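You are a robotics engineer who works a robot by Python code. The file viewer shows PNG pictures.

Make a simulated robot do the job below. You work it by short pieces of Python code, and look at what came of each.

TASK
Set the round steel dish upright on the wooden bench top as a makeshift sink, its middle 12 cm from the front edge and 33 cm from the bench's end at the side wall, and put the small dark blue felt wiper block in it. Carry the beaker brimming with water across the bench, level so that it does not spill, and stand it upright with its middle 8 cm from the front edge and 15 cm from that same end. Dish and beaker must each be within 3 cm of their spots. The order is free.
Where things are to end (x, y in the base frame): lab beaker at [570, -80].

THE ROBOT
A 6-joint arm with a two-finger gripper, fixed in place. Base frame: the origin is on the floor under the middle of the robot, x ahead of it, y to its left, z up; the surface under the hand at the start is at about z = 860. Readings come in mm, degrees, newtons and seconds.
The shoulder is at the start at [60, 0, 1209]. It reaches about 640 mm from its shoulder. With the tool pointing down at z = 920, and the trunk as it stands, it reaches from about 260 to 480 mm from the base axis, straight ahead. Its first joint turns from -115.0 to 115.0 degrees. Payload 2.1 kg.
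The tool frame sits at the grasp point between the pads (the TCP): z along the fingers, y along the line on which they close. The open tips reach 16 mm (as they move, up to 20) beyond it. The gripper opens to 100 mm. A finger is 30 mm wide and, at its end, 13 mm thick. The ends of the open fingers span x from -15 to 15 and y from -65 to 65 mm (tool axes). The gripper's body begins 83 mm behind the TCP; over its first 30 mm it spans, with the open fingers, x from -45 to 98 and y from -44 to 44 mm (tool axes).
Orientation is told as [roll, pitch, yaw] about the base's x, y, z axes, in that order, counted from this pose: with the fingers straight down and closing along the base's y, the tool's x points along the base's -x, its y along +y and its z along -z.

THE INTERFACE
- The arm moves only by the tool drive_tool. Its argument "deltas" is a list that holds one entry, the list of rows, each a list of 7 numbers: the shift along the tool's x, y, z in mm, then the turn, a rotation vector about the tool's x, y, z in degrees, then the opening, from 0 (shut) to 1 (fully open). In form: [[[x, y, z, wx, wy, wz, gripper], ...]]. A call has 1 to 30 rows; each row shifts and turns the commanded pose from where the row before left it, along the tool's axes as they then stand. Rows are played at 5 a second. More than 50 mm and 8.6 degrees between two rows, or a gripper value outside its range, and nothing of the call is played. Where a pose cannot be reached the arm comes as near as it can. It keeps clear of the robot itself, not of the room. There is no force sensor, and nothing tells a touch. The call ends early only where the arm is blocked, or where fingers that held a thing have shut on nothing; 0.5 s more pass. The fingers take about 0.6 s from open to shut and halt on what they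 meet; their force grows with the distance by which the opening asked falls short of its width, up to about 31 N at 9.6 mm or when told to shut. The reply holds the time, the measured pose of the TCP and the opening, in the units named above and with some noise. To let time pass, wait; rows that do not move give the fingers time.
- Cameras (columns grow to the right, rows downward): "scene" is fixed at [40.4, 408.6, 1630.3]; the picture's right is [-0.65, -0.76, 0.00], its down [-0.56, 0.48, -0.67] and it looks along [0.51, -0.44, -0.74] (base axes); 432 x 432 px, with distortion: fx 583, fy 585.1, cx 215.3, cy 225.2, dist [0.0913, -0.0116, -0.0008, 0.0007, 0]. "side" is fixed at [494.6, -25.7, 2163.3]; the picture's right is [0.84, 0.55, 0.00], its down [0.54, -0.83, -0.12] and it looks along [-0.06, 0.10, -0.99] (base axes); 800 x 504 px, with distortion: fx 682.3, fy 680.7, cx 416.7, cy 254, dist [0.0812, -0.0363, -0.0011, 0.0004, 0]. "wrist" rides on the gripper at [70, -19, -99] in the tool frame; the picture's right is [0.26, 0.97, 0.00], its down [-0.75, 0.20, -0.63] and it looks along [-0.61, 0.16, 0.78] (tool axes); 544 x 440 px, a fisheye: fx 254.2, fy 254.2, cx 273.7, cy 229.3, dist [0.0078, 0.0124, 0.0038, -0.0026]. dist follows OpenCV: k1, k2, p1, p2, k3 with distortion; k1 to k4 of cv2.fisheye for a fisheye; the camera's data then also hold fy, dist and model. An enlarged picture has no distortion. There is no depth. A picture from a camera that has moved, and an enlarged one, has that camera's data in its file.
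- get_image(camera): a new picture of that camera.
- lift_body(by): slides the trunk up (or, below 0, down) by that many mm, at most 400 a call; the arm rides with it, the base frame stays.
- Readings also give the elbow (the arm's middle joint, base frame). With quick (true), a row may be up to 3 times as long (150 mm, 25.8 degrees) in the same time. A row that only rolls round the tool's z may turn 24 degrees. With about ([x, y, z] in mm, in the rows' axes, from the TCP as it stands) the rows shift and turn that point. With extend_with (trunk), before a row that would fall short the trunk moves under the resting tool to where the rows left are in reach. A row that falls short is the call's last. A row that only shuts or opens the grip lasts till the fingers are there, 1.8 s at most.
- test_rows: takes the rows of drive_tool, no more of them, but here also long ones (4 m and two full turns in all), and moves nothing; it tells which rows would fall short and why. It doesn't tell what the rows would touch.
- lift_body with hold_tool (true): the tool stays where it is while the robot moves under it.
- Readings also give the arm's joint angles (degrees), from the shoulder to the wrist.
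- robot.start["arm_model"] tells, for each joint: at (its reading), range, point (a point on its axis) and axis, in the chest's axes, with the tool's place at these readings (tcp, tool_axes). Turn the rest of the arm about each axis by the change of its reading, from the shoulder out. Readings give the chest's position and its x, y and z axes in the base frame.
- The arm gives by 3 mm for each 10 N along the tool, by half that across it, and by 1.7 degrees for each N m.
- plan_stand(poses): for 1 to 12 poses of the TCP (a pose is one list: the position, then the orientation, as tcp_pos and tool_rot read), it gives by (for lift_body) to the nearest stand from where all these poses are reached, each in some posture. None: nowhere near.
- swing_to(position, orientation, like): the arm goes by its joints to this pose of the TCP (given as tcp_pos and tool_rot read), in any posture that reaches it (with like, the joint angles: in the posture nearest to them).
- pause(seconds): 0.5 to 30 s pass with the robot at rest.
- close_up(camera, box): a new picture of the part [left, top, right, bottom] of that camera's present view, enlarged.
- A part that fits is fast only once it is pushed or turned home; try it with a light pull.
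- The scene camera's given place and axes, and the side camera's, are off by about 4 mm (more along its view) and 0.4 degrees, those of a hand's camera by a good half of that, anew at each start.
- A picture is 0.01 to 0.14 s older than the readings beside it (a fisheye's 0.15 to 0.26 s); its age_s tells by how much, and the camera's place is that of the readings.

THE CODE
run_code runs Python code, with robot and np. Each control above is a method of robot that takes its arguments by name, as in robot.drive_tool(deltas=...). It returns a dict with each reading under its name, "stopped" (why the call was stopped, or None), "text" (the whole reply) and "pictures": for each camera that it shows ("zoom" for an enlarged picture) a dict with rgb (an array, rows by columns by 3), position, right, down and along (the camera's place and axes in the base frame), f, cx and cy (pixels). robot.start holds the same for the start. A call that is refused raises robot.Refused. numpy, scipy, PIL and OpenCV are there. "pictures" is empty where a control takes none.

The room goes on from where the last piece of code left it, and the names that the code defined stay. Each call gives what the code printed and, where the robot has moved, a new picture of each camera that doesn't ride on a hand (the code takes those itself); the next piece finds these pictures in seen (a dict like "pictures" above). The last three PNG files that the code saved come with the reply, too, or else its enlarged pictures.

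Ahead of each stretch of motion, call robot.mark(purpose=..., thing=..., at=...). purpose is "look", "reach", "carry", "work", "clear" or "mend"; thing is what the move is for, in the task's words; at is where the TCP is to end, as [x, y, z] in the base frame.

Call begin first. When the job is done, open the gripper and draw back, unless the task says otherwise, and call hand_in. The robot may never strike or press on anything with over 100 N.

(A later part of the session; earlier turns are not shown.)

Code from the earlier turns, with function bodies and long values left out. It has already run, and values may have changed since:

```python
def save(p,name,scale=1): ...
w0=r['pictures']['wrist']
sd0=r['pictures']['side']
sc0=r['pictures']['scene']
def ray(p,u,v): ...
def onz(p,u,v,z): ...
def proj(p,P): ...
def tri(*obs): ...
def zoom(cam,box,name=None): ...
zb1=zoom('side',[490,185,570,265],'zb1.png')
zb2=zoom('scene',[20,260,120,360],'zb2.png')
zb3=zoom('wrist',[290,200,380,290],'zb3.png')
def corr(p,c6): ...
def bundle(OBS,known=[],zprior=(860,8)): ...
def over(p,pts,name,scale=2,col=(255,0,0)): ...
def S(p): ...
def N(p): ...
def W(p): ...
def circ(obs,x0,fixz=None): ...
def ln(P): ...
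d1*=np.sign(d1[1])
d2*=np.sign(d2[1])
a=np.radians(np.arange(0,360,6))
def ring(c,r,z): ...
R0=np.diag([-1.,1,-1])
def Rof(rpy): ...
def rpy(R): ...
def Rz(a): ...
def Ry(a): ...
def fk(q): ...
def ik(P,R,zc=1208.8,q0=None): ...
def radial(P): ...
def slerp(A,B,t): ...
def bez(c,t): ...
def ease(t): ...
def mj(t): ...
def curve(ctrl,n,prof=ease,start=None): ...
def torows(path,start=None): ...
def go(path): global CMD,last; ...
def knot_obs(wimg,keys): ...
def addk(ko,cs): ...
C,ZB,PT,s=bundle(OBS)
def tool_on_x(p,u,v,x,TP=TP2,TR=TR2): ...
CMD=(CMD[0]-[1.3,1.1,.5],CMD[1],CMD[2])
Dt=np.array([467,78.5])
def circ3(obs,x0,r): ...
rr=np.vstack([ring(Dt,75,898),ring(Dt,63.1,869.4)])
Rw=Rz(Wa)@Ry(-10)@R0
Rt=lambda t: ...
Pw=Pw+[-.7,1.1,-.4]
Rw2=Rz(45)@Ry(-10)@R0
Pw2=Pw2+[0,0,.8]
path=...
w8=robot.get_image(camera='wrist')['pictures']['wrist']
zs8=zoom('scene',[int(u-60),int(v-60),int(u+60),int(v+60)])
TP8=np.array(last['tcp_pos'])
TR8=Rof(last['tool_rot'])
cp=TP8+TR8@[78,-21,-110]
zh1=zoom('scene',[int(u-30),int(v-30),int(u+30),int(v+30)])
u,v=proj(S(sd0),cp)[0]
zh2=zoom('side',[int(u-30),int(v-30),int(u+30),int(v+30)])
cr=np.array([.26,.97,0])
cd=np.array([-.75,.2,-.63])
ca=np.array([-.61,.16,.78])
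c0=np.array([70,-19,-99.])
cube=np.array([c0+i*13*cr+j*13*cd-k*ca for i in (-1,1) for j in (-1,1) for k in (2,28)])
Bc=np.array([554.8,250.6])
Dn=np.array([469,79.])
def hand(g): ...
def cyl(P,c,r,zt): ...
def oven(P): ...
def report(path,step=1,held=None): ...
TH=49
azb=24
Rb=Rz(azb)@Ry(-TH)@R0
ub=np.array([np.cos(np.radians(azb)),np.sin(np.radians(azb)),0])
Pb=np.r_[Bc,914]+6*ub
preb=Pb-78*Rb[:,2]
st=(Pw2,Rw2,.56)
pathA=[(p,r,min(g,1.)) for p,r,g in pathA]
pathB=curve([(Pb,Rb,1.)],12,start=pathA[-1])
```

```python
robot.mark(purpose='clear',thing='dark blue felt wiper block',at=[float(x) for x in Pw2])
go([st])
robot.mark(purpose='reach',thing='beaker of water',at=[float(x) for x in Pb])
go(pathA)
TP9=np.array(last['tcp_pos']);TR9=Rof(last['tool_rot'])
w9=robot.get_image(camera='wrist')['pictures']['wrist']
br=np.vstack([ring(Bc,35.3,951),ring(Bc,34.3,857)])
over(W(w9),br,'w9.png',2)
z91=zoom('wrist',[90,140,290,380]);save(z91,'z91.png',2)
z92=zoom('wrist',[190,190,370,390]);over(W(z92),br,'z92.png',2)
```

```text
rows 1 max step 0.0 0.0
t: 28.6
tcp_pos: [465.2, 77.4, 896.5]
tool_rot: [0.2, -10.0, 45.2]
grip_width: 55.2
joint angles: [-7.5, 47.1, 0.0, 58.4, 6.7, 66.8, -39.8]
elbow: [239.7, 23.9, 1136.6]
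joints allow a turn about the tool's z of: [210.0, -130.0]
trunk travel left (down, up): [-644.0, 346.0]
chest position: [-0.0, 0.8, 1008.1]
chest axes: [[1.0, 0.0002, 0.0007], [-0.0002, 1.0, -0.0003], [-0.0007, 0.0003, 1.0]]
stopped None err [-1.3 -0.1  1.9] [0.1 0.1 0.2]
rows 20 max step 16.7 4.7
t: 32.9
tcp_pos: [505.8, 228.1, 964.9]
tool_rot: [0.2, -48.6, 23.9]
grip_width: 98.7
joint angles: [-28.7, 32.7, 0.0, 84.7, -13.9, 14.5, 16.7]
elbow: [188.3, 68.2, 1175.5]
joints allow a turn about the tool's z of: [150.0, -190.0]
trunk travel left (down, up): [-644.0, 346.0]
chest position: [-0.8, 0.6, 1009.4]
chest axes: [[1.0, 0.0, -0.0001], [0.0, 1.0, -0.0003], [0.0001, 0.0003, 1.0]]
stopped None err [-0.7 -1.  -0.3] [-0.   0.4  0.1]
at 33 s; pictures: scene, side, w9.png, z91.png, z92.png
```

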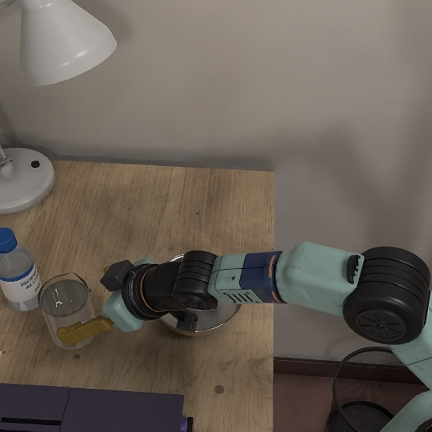

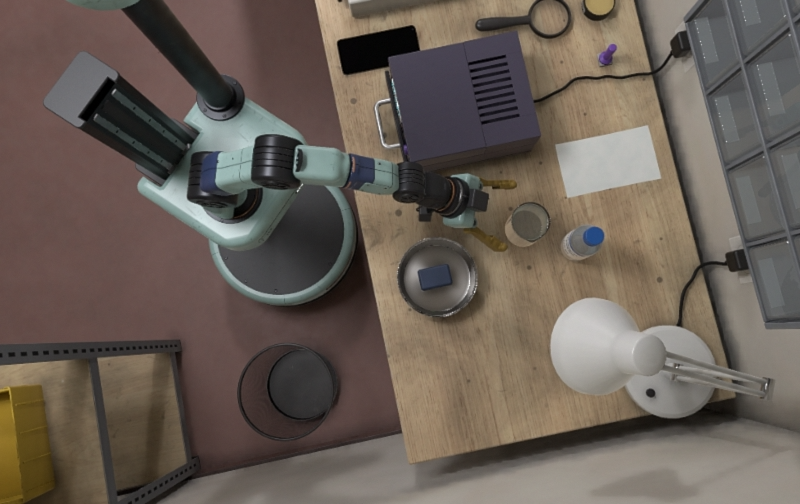

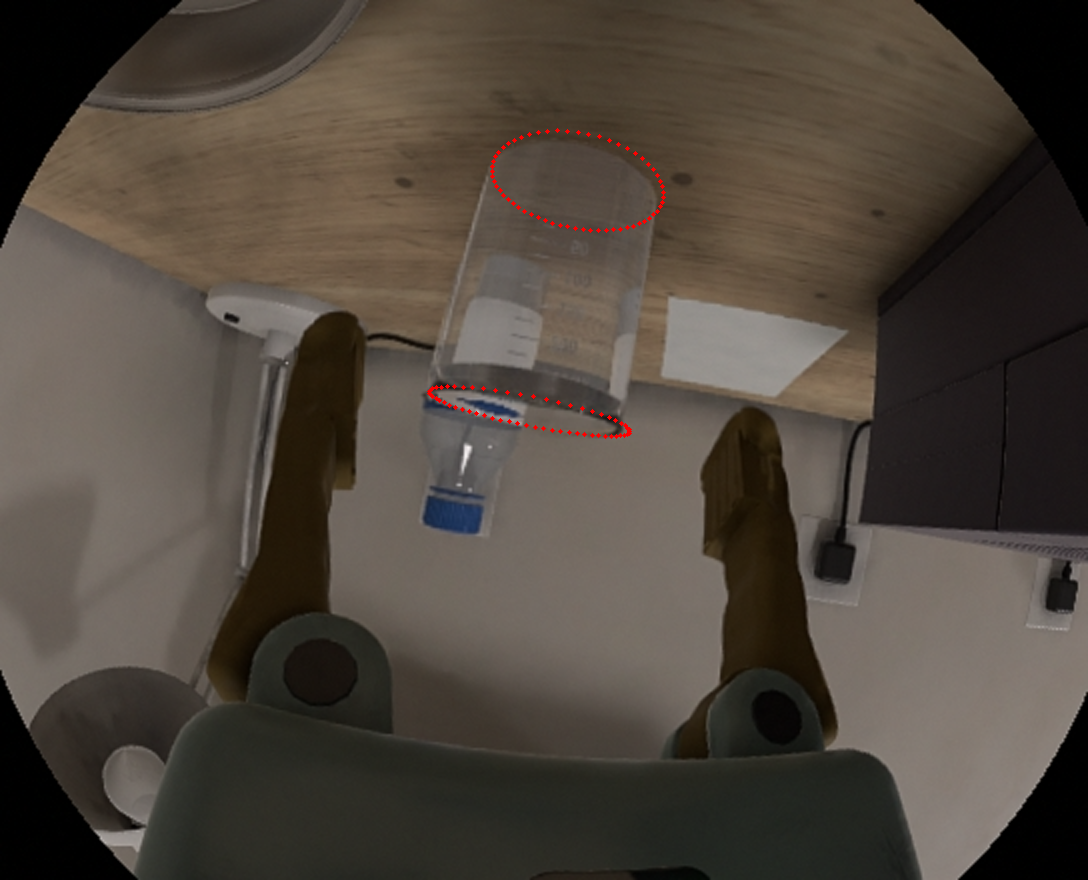

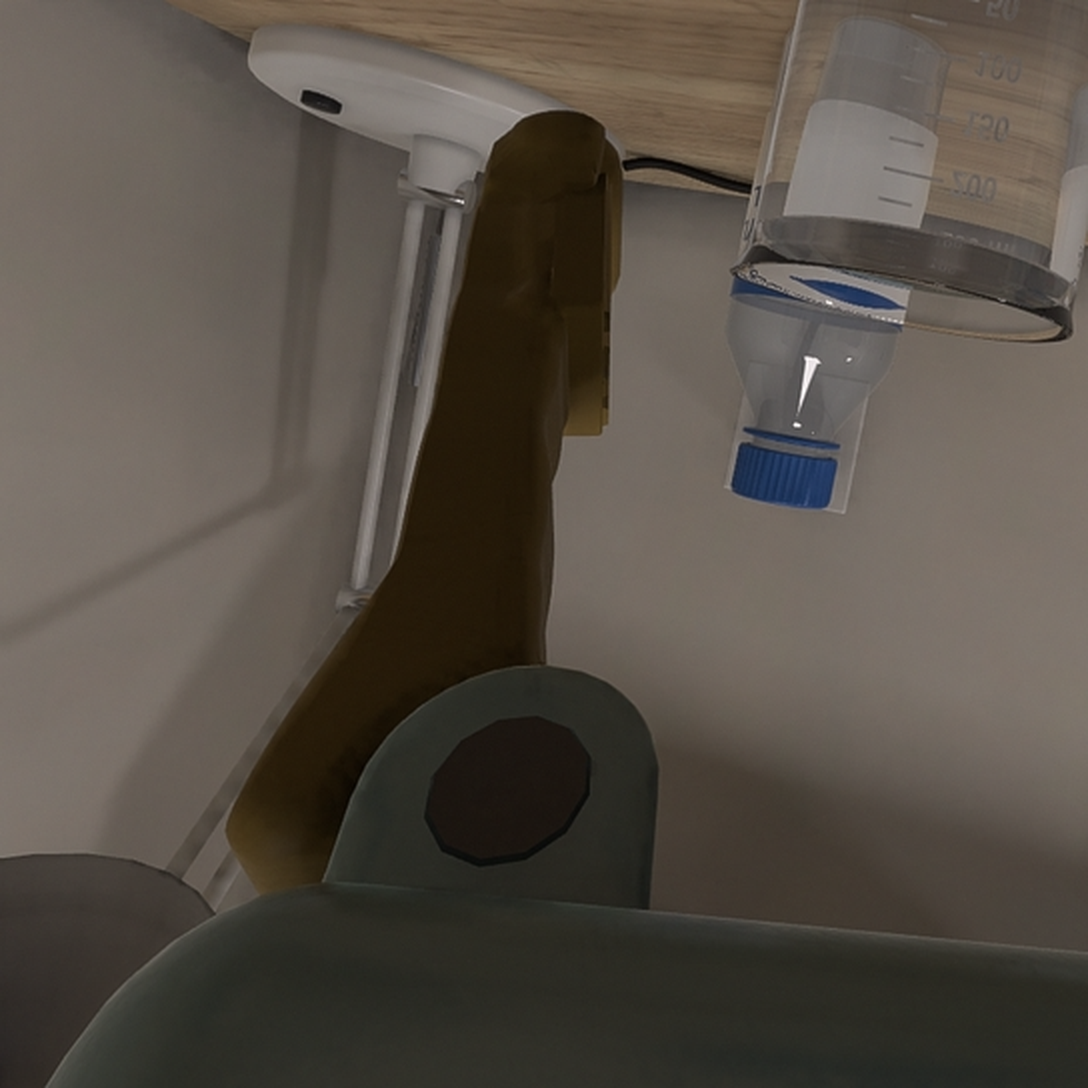

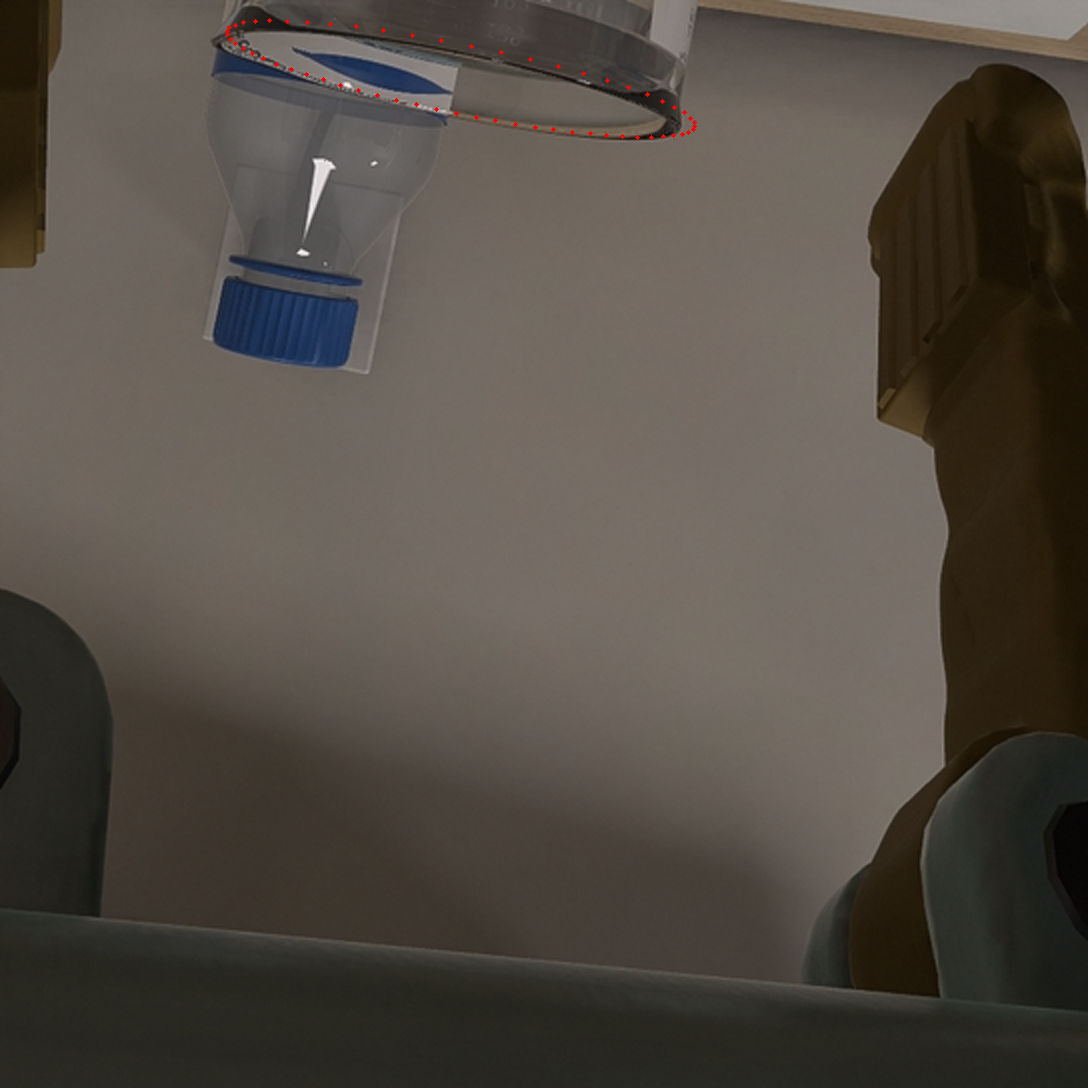

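```python
prof=[tool_on_x(W(z92),u/2,v/2,-10,TP9,TR9) for u,v in [(878,417),(878,280),(933,445),(947,530),(940,610),(945,690),(945,760)]]
prof2=[tool_on_x(W(z91),u/2,v/2,-10,TP9,TR9) for u,v in [(604,433),(563,440),(552,490),(553,560),(546,660)]]
def rotf(p,ang):
    y,z=abs(p[1])-30,p[2]+72.5;c,s=np.cos(np.radians(ang)),np.sin(np.radians(ang));return np.array([30+y*c-z*s,-72.5+y*s+z*c])
for p in prof+prof2: print(p,rotf(p,8.5))
z93=zoom('wrist',[190,50,360,230]);over(W(z93),br,'z93.png',2)
z94=zoom('side',[465,165,575,275]);over(S(z94),br,'z94.png',1.5)
```

```text
[-10.   43.5 -17.9] [ 35.3 -16.5]
[-10.   49.7   4.6] [38.1  6.6]
[-10.   49.  -20.4] [ 41.1 -18.2]
[-10.   47.2 -31. ] [ 40.9 -29. ]
[-10.   43.5 -40.1] [ 38.6 -38.4]
[-10.   41.5 -47.8] [ 37.7 -46.4]
[-10.   39.5 -53.9] [ 36.7 -52.7]
[-10.  -41.2 -18.2] [ 33.1 -17.1]
[-10.  -45.4 -20.6] [ 37.5 -18.9]
[-10.  -43.9 -28.7] [ 37.3 -27.1]
[-10.  -40.5 -38.3] [ 35.3 -37.1]
[-10.  -37.1 -49.9] [ 33.7 -49.1]
at 33 s; pictures: z93.png, z94.png
```

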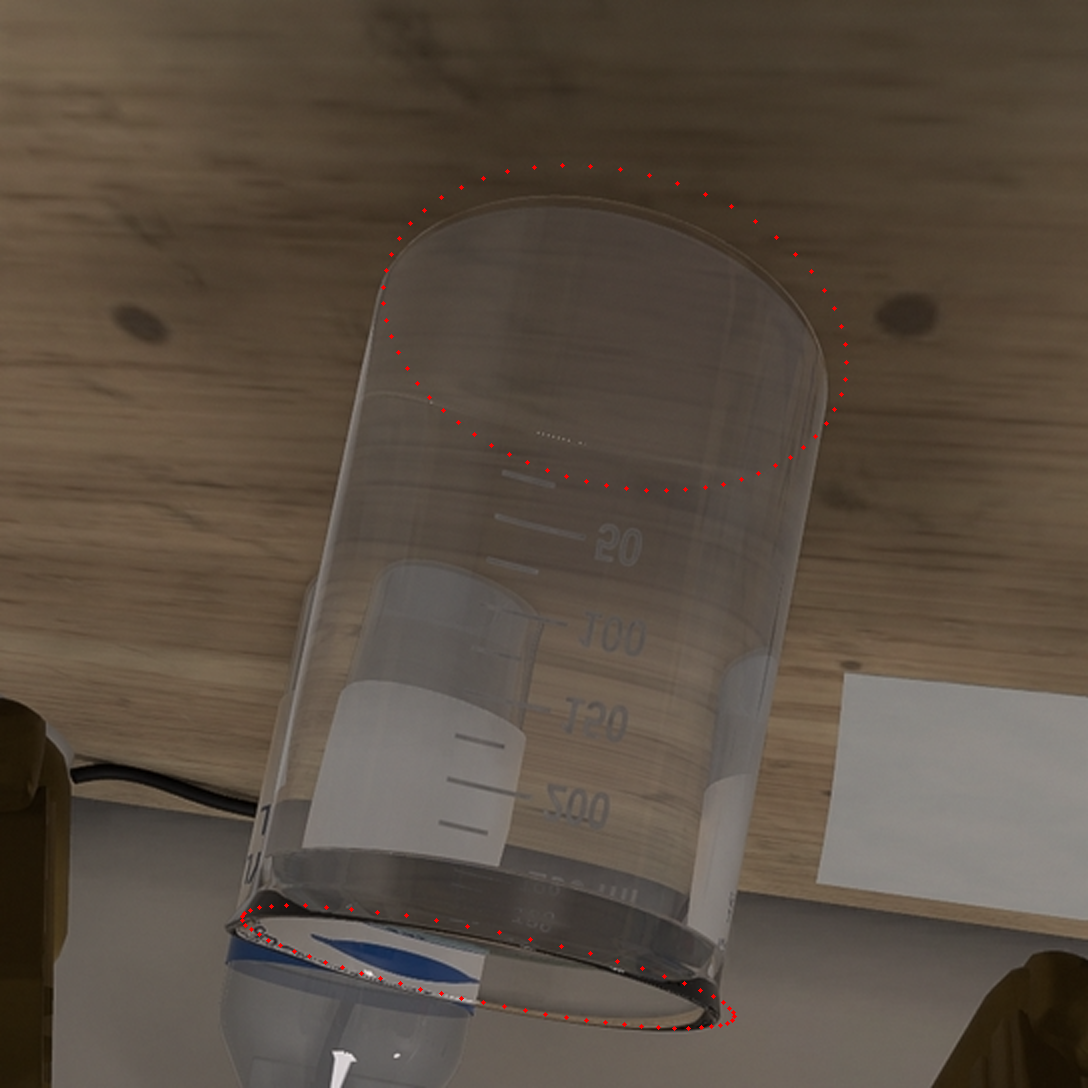

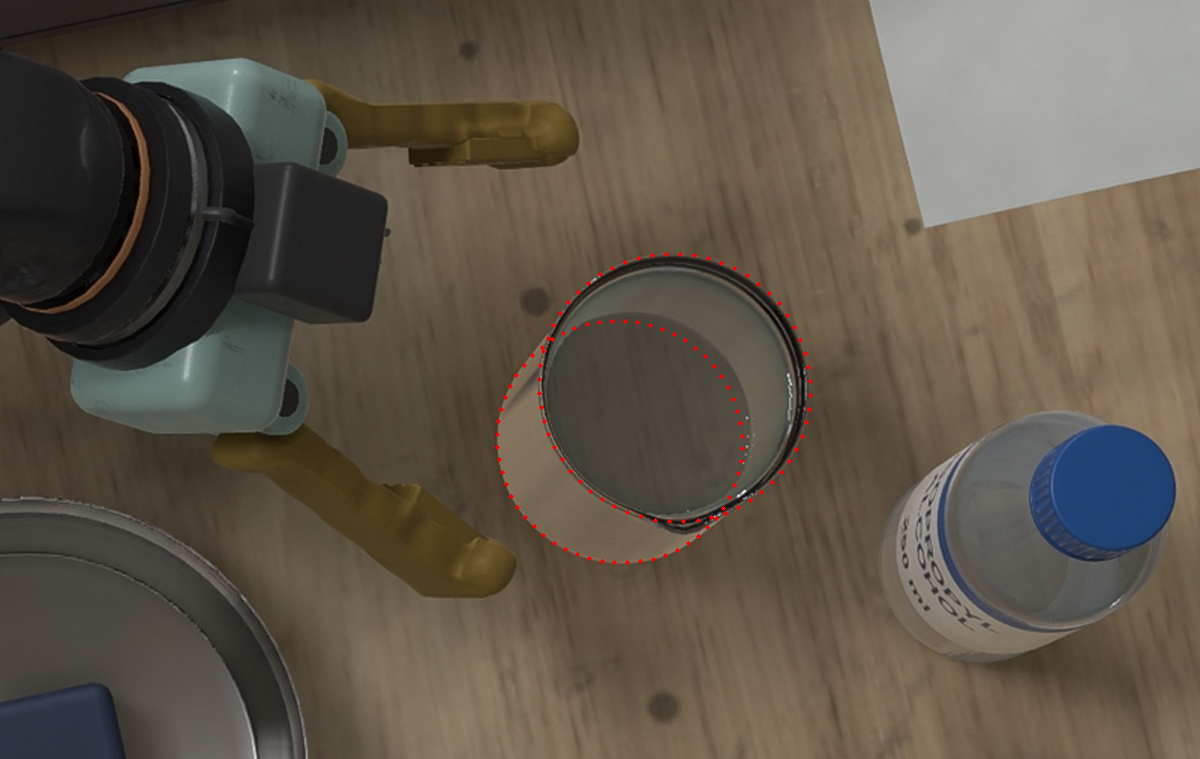

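```python
lb=np.array([-ub[1],ub[0],0])
# silhouette tangents in the wrist picture
def tang(p,pts,sc):
    out=[]
    for u,v in pts:
        o,d=ray(p,(u+.5)/sc-.5,(v+.5)/sc-.5);out.append(np.degrees(np.arctan2(d[1],d[0])))
    return o,np.array(out)
o,aL=tang(W(z93),[(372,330),(334,500),(289,700),(250,860)],2);o,aR=tang(W(z93),[(824,430),(797,570),(759,760),(728,930)],2)
print(aL,aR)
half=np.radians(aR.mean()-aL.mean())/2;mid=np.radians(aR.mean()+aL.mean())/2
for R_ in (33.5,34,34.5,35):
    c=o[:2]+R_/np.sin(half)*np.array([np.cos(mid),np.sin(mid)]);print(R_,c,(c-Bc)@ub[:2],(c-Bc)@lb[:2])
for k,uv in (('E',(140,324)),('C',(906,315))): print(k,onz(W(z93),uv[0]/2,uv[1]/2,ZB)[:2]-PT[k])
print('base',circ([(W(z93),[(560,195),(440,221),(700,231),(800,310),(395,260)],2)],[556,251,857,34],fixz=857))
# fingers in side picture
for uv,x in [((556,123),-11),((492,562),-11),((326,147),-15),((287,398),-15)]:
    print(tool_on_x(S(z94),(uv[0]+.5)/1.5-.5,(uv[1]+.5)/1.5-.5,x,TP9,TR9))
print('side rim',circ([(S(z94),[(539,390),(675,253),(808,385),(580,295),(772,294),(773,477),(575,476)],1.5)],[555,250,951,35],fixz=951))
```

```text
[19.  18.9 18.7 18.5] [41.  41.  40.9 40.9]
33.5 [554.4 248.9] -1.0892734837156743 -1.407030325060222
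34 [556.6 250.2] 1.4974285026978444 -1.1417338345747263
34.5 [558.9 251.5] 4.084130489111259 -0.8764373440891843
35 [561.1 252.8] 6.6708324755247785 -0.6111408536036887
E [5.  1.4]
C [4.6 1.4]
base (array([559.8, 252. , 857. ,  34.1]), np.float64(0.16))
[-11.   60.3   5.3]
[-11.  -55.1   6.1]
[-15.   31.2 -79.5]
[-15.  -31.9 -79.4]
side rim (array([554.6, 250.7, 951. ,  35. ]), np.float64(0.85))
at 33 s; pictures: none, as the robot has not moved
```

```python
Bc2=np.r_[Bc,0]+4*ub-1.7*lb+[.4,.6,0]
Pb=Bc2+6*ub+[0,0,914];print(Pb)
robot.mark(purpose='reach',thing='beaker of water',at=[float(x) for x in Pb])
go(curve([(Pb,Rb,1.)],12))
TP10=np.array(last['tcp_pos']);TR10=Rof(last['tool_rot'])
w10=robot.get_image(camera='wrist')['pictures']['wrist']
br2=np.vstack([ring(Bc2,35,951),ring(Bc2,34.3,857)])
over(W(w10),br2,'w10.png',2)
z104=zoom('side',[475,170,575,270]);save(z104,'z104.png',1.5)
z105=zoom('scene',[15,250,145,380]);save(z105,'z105.png',2)
```

```text
[565.  253.7 914. ]
rows 12 max step 10.6 0.0
t: 35.5
tcp_pos: [564.4, 253.1, 913.3]
tool_rot: [0.1, -48.6, 23.9]
grip_width: 98.7
joint angles: [-27.6, 57.3, 0.0, 53.4, -7.4, 20.9, 9.4]
elbow: [235.8, 95.1, 1103.3]
joints allow a turn about the tool's z of: [160.0, -180.0]
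trunk travel left (down, up): [-644.0, 346.0]
chest position: [-0.9, 0.5, 1009.4]
chest axes: [[1.0, 0.0, 0.0], [0.0, 1.0, -0.0002], [0.0, 0.0002, 1.0]]
stopped None err [-0.6 -0.6 -0.7] [-0.1  0.4 -0. ]
at 36 s; pictures: scene, side, w10.png, z104.png, z105.png
```

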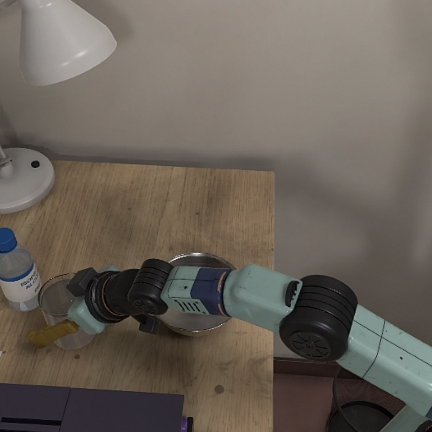

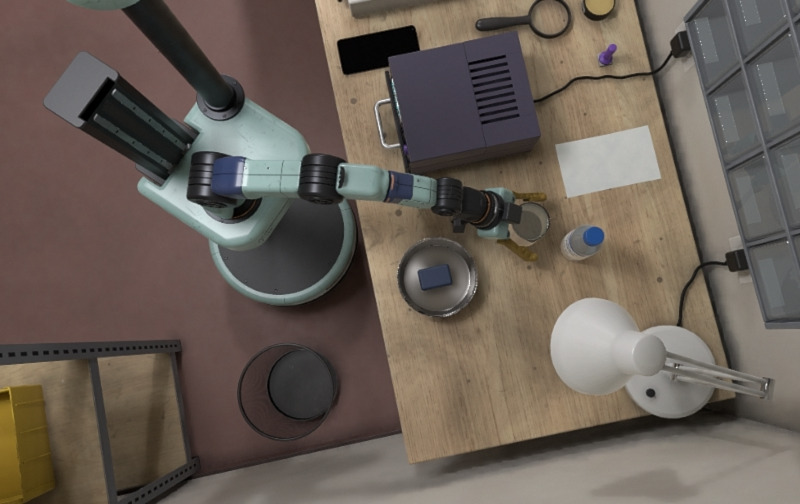

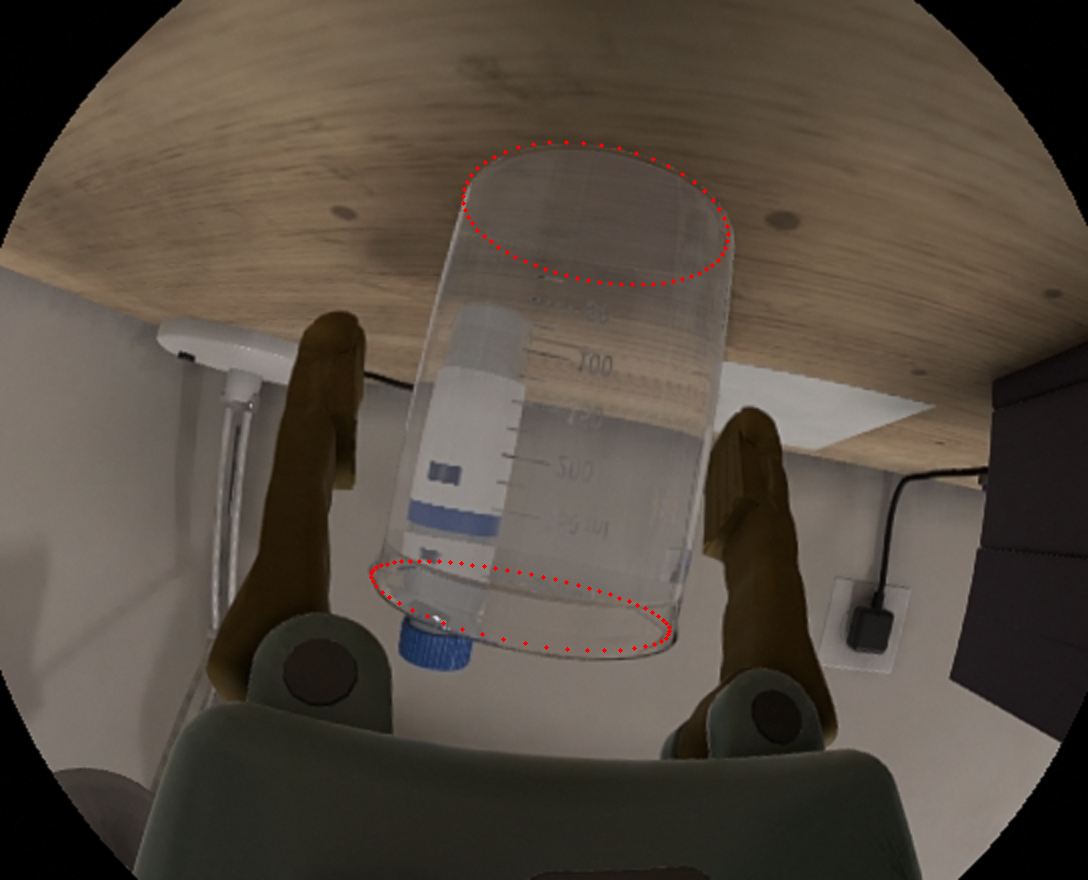

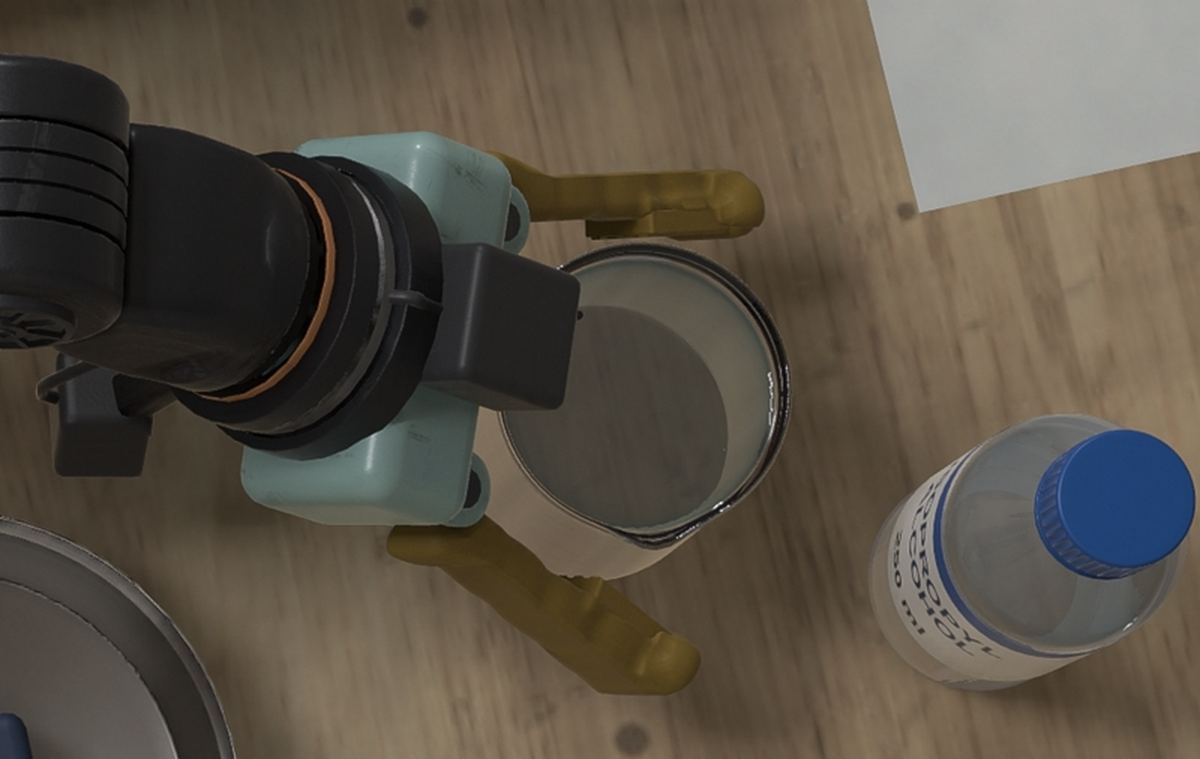

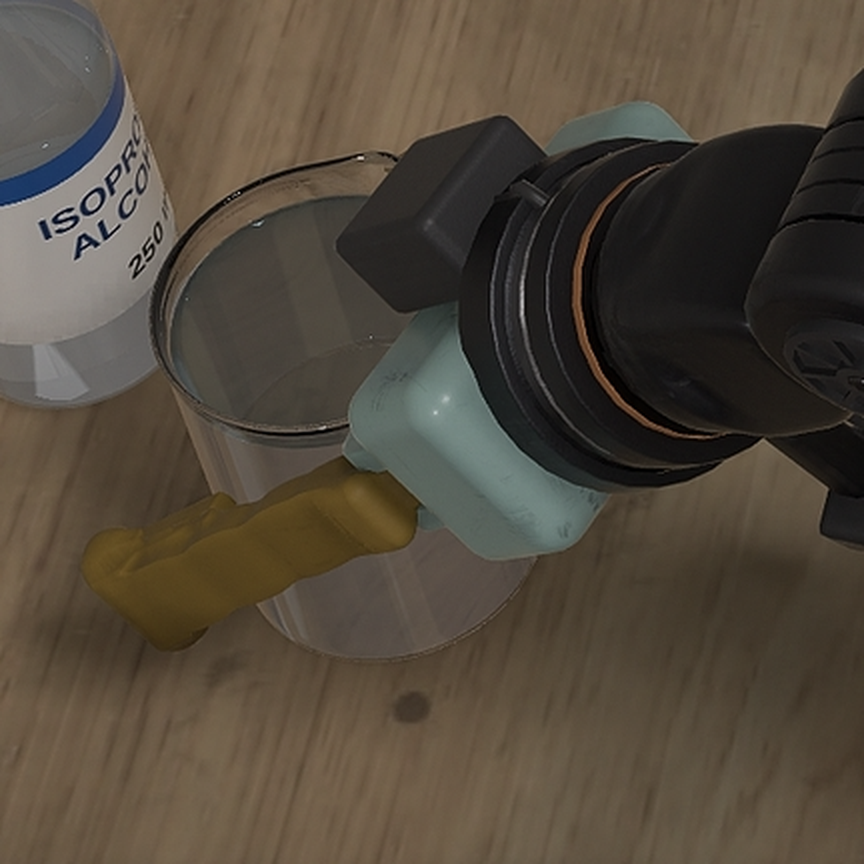

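```python
go([(Pb,Rb,g) for g in (.82,.76,.72,.68,.60)])
w11=robot.get_image(camera='wrist')['pictures']['wrist']
over(W(w11),br2,'w11.png',2)
z114=zoom('side',[475,170,575,270]);save(z114,'z114.png',1.5)
z115=zoom('scene',[15,250,145,380]);save(z115,'z115.png',2)
```

```text
rows 5 max step 0.0 0.0
t: 37.5
tcp_pos: [564.5, 253.5, 913.3]
tool_rot: [0.2, -48.8, 23.9]
grip_width: 77.7
joint angles: [-27.7, 57.3, 0.0, 53.6, -7.6, 20.5, 9.6]
elbow: [235.8, 95.1, 1103.3]
joints allow a turn about the tool's z of: [160.0, -180.0]
trunk travel left (down, up): [-644.0, 346.0]
chest position: [-0.9, 0.4, 1009.4]
chest axes: [[1.0, -0.0001, 0.0], [0.0001, 1.0, -0.0001], [0.0, 0.0001, 1.0]]
stopped None err [-0.5 -0.2 -0.7] [0.  0.2 0.1]
at 38 s; pictures: scene, side, w11.png, z114.png, z115.png
```

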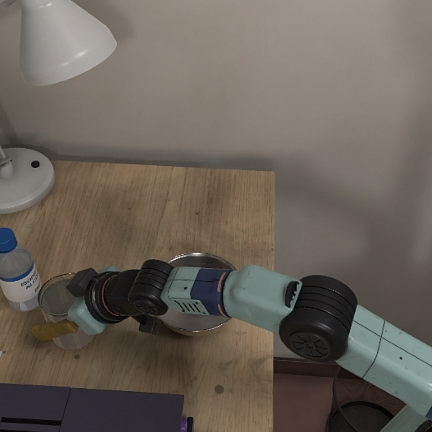

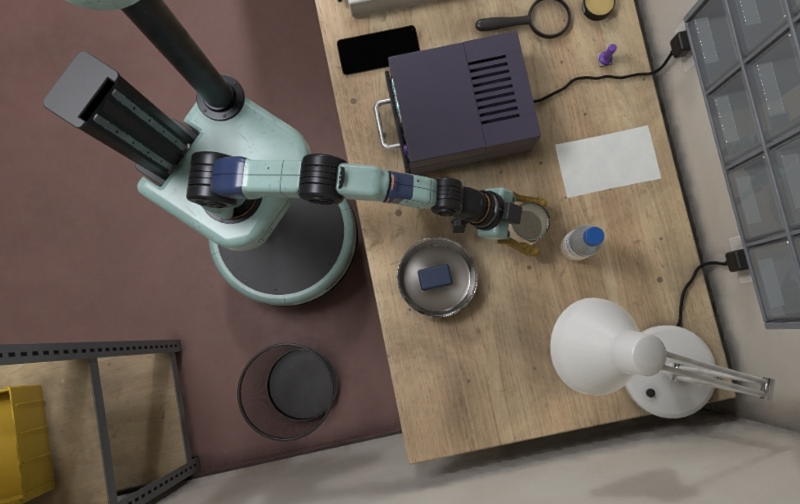

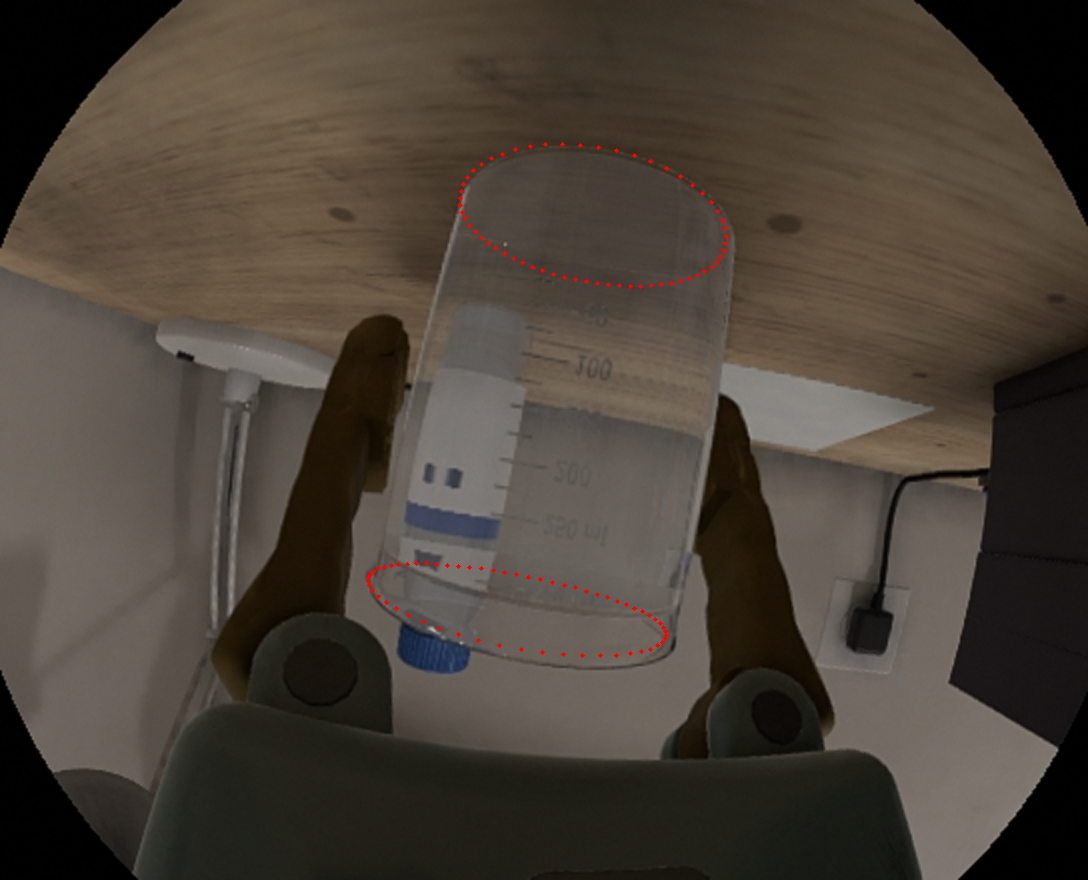

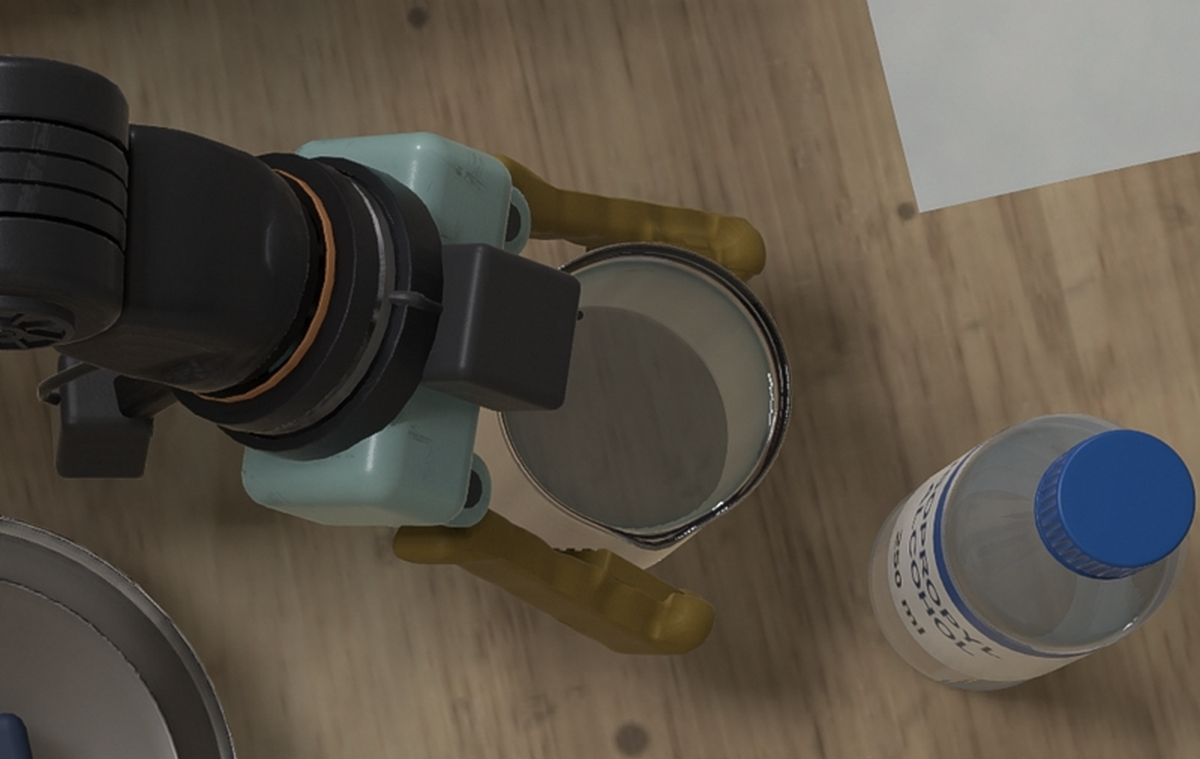

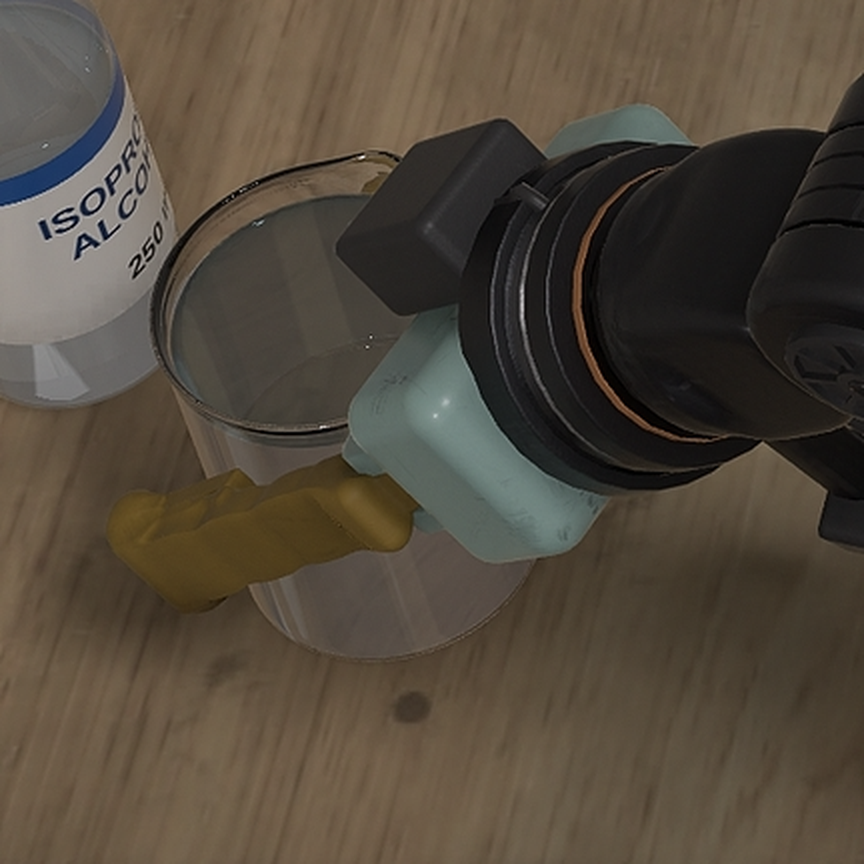

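```python
Bt=np.array([569,-78.]);aze=radial(Bt);ue=np.array([np.cos(np.radians(aze)),np.sin(np.radians(aze)),0])
Pe=np.r_[Bt,914]+6*ue;Re=Rz(aze)@Ry(-TH)@R0
robot.mark(purpose='carry',thing='beaker of water',at=[float(x) for x in Pe])
go(curve([(Pb+[0,0,24],Rb,.6)],9,prof=mj))
w12=robot.get_image(camera='wrist')['pictures']['wrist']
save(np.hstack([w11['rgb'][40:380,140:420],w12['rgb'][40:380,140:420]]),'w12.png',2.5)
z125=zoom('scene',[15,250,145,380]);save(z125,'z125.png',2)
```

```text
rows 9 max step 5.0 0.0
t: 39.8
tcp_pos: [565.4, 252.9, 935.9]
tool_rot: [0.2, -48.8, 23.9]
grip_width: 77.7
joint angles: [-27.7, 55.6, 0.0, 50.4, -6.3, 25.3, 8.2]
elbow: [233.9, 92.1, 1106.9]
joints allow a turn about the tool's z of: [160.0, -180.0]
trunk travel left (down, up): [-644.0, 346.0]
chest position: [-0.4, 0.7, 1009.4]
chest axes: [[1.0, 0.0, -0.0006], [0.0, 1.0, -0.0005], [0.0006, 0.0005, 1.0]]
stopped None err [ 0.4 -0.8 -2.1] [0.  0.2 0.1]
at 40 s; pictures: scene, side, w12.png, z125.png
```

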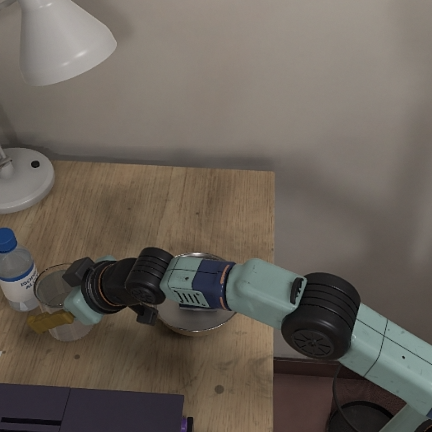

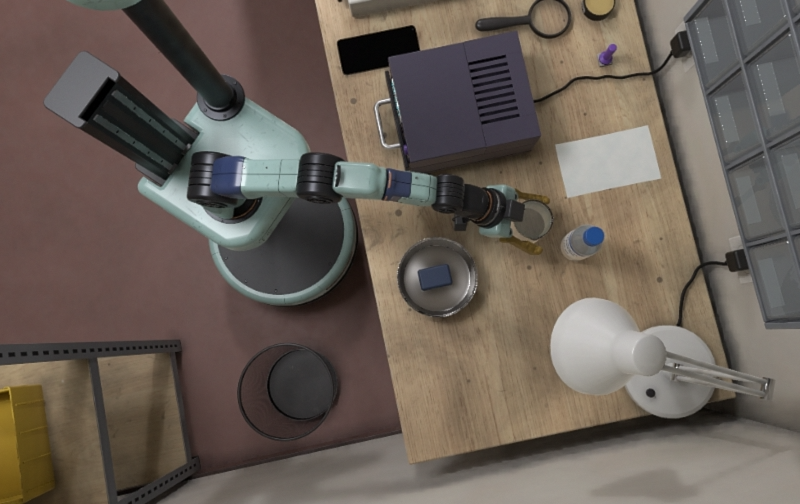

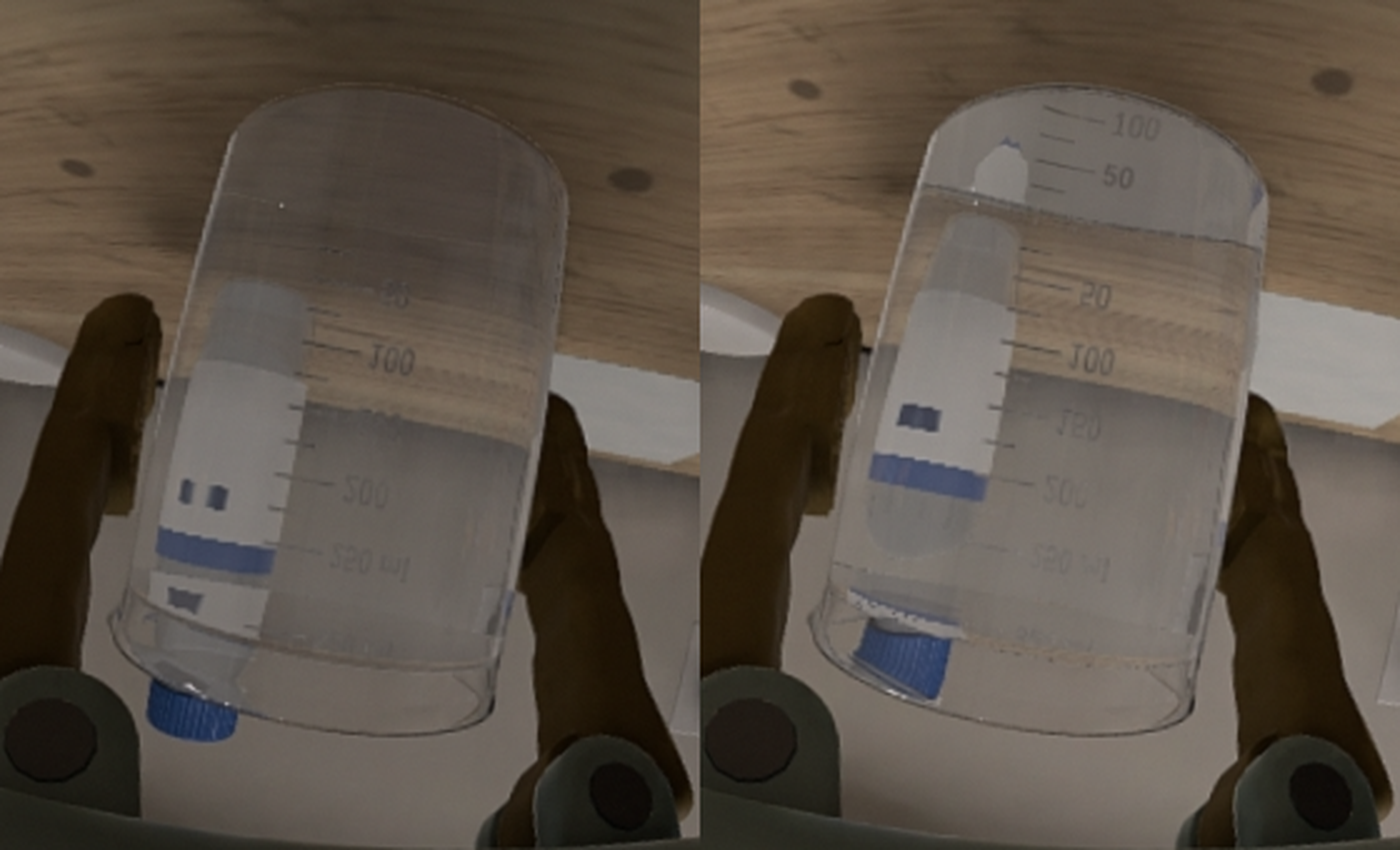

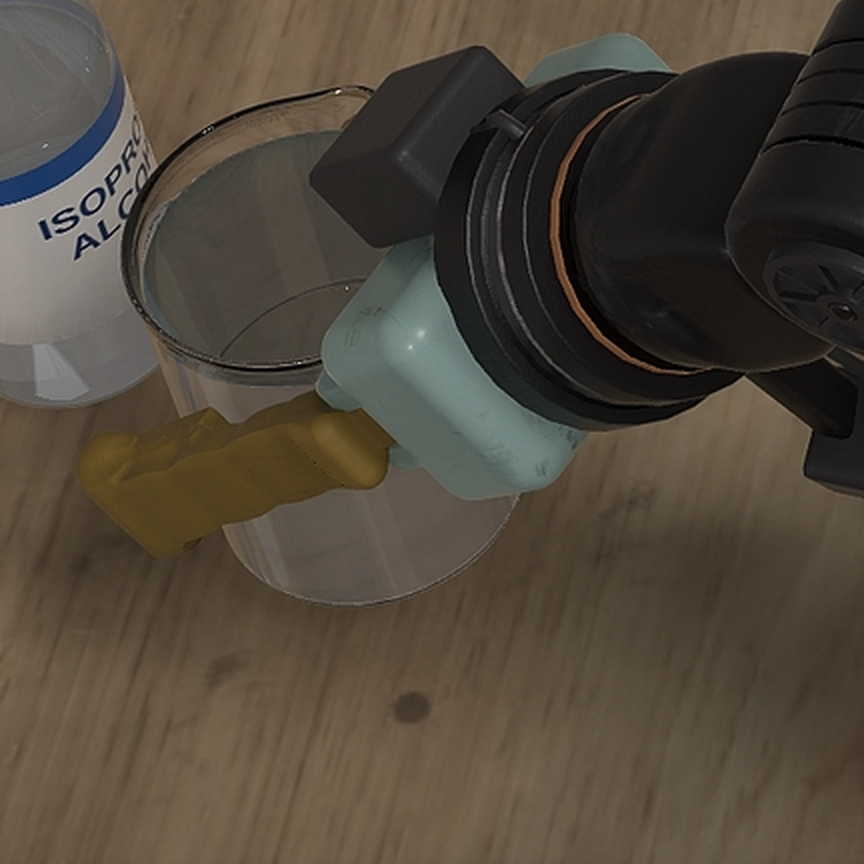

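```python
held=np.vstack([ring(Bc2,35,856),ring(Bc2,39,951)])[::3];held=(held-Pb)@Rb
P0=CMD[0]
ctrl=[(P0+[0,-8,42],Rb,.6),(np.array([585,175,992.]),Rb,.6),(np.array([600,20,995.]),Rb,.6),(Pe+[0,0,66],Rb,.6),(Pe+[0,0,22],Rb,.6)]
raw=curve(ctrl,30)
pathC=[]
off0=azb-radial(P0)
for p,_,g in raw:
    s_=(p[1]-Pe[1])/(P0[1]-Pe[1])
    pathC.append((p,Rz(radial(p)+off0*s_**2)@Ry(-TH)@R0,g))
report(pathC,2,held)
V=np.diff(np.array([P0,P0]+[p for p,_,_ in pathC]+[pathC[-1][0]]),axis=0)*5;print('speed',np.linalg.norm(V,axis=1).max(),'acc',np.linalg.norm(np.diff(V,axis=0)[:,:2]*5,axis=1).round())
print(robot.test_rows(deltas=[torows(pathC)])['text'])
```

```text
[565.  253.5 939. ] 0.6 dish 44.0 beaker -8.0 bottle 30.0 oven 79.0 low 881.0 [-27.8  55.6  49.9  -6.6  25.8   8.5] 0.0
[565.4 250.8 946.5] 0.6 dish 51.0 beaker -11.0 bottle 30.0 oven 84.0 low 888.0 [-27.5  54.8  49.4  -6.2  27.1   8. ] 0.0
[567.2 240.9 958.3] 0.6 dish 61.0 beaker -15.0 bottle 31.0 oven 96.0 low 900.0 [-26.5  53.   49.5  -5.6  28.7   7.2] 0.0
[570.8 221.3 969. ] 0.6 dish 60.0 beaker -33.0 bottle 37.0 oven 113.0 low 911.0 [-24.4  50.4  51.4  -4.9  29.3   6.3] 0.0
[574.9 194.1 976.8] 0.6 dish 45.0 beaker -11.0 bottle 47.0 oven 134.0 low 919.0 [-21.5  47.4  54.9  -4.1  28.7   5.3] 0.0
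[578.9 161.5 982. ] 0.6 dish 33.0 beaker 13.0 bottle 60.0 oven 156.0 low 924.0 [-17.9  44.5  58.9  -3.3  27.6   4.3] 0.0
[582.2 125.1 984.9] 0.6 dish 28.0 beaker 48.0 bottle 86.0 oven 179.0 low 927.0 [-14.   42.   62.8  -2.6  26.3   3.3] 0.0
[584.3  86.9 985.7] 0.6 dish 29.0 beaker 86.0 bottle 120.0 oven 202.0 low 928.0 [-9.7 40.  66.1 -1.8 24.9  2.3] 0.0
[585.1  48.6 984.5] 0.6 dish 28.0 beaker 124.0 bottle 156.0 oven 220.0 low 927.0 [-5.5 38.7 68.8 -1.2 23.5  1.5] 0.0
[584.5  12.1 981.2] 0.6 dish 30.0 beaker 160.0 bottle 192.0 oven 235.0 low 923.0 [-1.5 38.  71.  -0.7 22.   0.8] 0.0
[582.7 -20.7 975.6] 0.6 dish 40.0 beaker 193.0 bottle 226.0 oven 247.0 low 918.0 [ 2.2 37.9 72.8 -0.4 20.3  0.4] 0.0
[580.  -48.  967.6] 0.6 dish 54.0 beaker 219.0 bottle 254.0 oven 257.0 low 910.0 [ 5.2 38.2 74.6 -0.2 18.2  0.2] 0.0
[577.2 -67.6 956.8] 0.6 dish 67.0 beaker 237.0 bottle 275.0 oven 262.0 low 899.0 [ 7.4 38.9 76.5 -0.1 15.6  0.1] 0.0
[575.3 -77.2 944.8] 0.6 dish 74.0 beaker 243.0 bottle 285.0 oven 262.0 low 887.0 [ 8.5 39.9 78.2 -0.1 12.9  0.2] 0.0
[574.9 -78.9 937. ] 0.6 dish 75.0 beaker 244.0 bottle 287.0 oven 260.0 low 879.0 [ 8.7 40.6 79.2 -0.2 11.2  0.2] 0.0
[574.9 -78.9 936. ] 0.6 dish 75.0 beaker 244.0 bottle 287.0 oven 260.0 low 878.0 [ 8.7 40.7 79.3 -0.2 11.   0.2] 0.0
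speed 96.27544260885757 acc [ 5. 15. 28. 48. 62. 63. 56. 48. 41. 34. 29. 23. 18. 14. 10.  8. 10. 14.
 19. 24. 29. 35. 41. 48. 56. 65. 67. 53. 27.  8.  1.]
every row is in reach
at 40 s; pictures: scene, side
```

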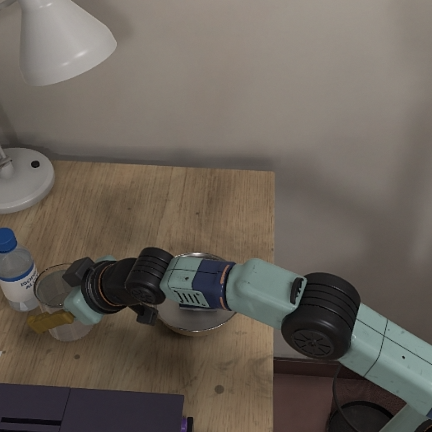

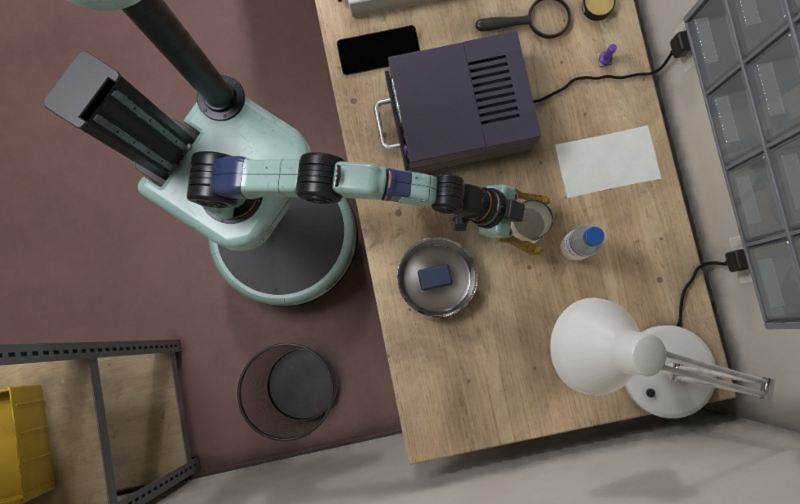

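```python
robot.mark(purpose='carry',thing='beaker of water',at=[float(x) for x in Pe])
go(pathC)
w13=robot.get_image(camera='wrist')['pictures']['wrist']
save(np.hstack([w12['rgb'][40:380,140:420],w13['rgb'][40:380,140:420]]),'w13.png',2.5)
bt=np.vstack([ring(Bt,35,951+21),ring(Bt,34.3,857+21)])
u,v=proj(S(sd0),np.r_[Bt,930])[0];z134=zoom('side',[int(u-60),int(v-60),int(u+60),int(v+60)]);over(S(z134),bt,'z134.png',1.5)
u,v=proj(N(sc0),np.r_[Bt,930])[0];z135=zoom('scene',[int(u-55),int(v-55),int(u+55),int(v+55)]);over(N(z135),bt,'z135.png',2)
```

```text
rows 30 max step 19.3 1.9
t: 47.0
tcp_pos: [572.8, -79.2, 935.2]
tool_rot: [0.3, -48.9, -8.9]
grip_width: 77.7
joint angles: [8.9, 40.5, 0.0, 80.1, 0.9, 10.4, -0.8]
elbow: [222.4, -24.5, 1155.4]
joints allow a turn about the tool's z of: [170.0, -170.0]
trunk travel left (down, up): [-644.0, 346.0]
chest position: [-0.3, 0.3, 1009.4]
chest axes: [[1.0, 0.0, -0.0007], [0.0, 1.0, 0.0], [0.0007, 0.0, 1.0]]
stopped None err [-2.1 -0.3 -0.8] [0.2 0.1 0. ]
at 47 s; pictures: scene, side, w13.png, z134.png, z135.png
```

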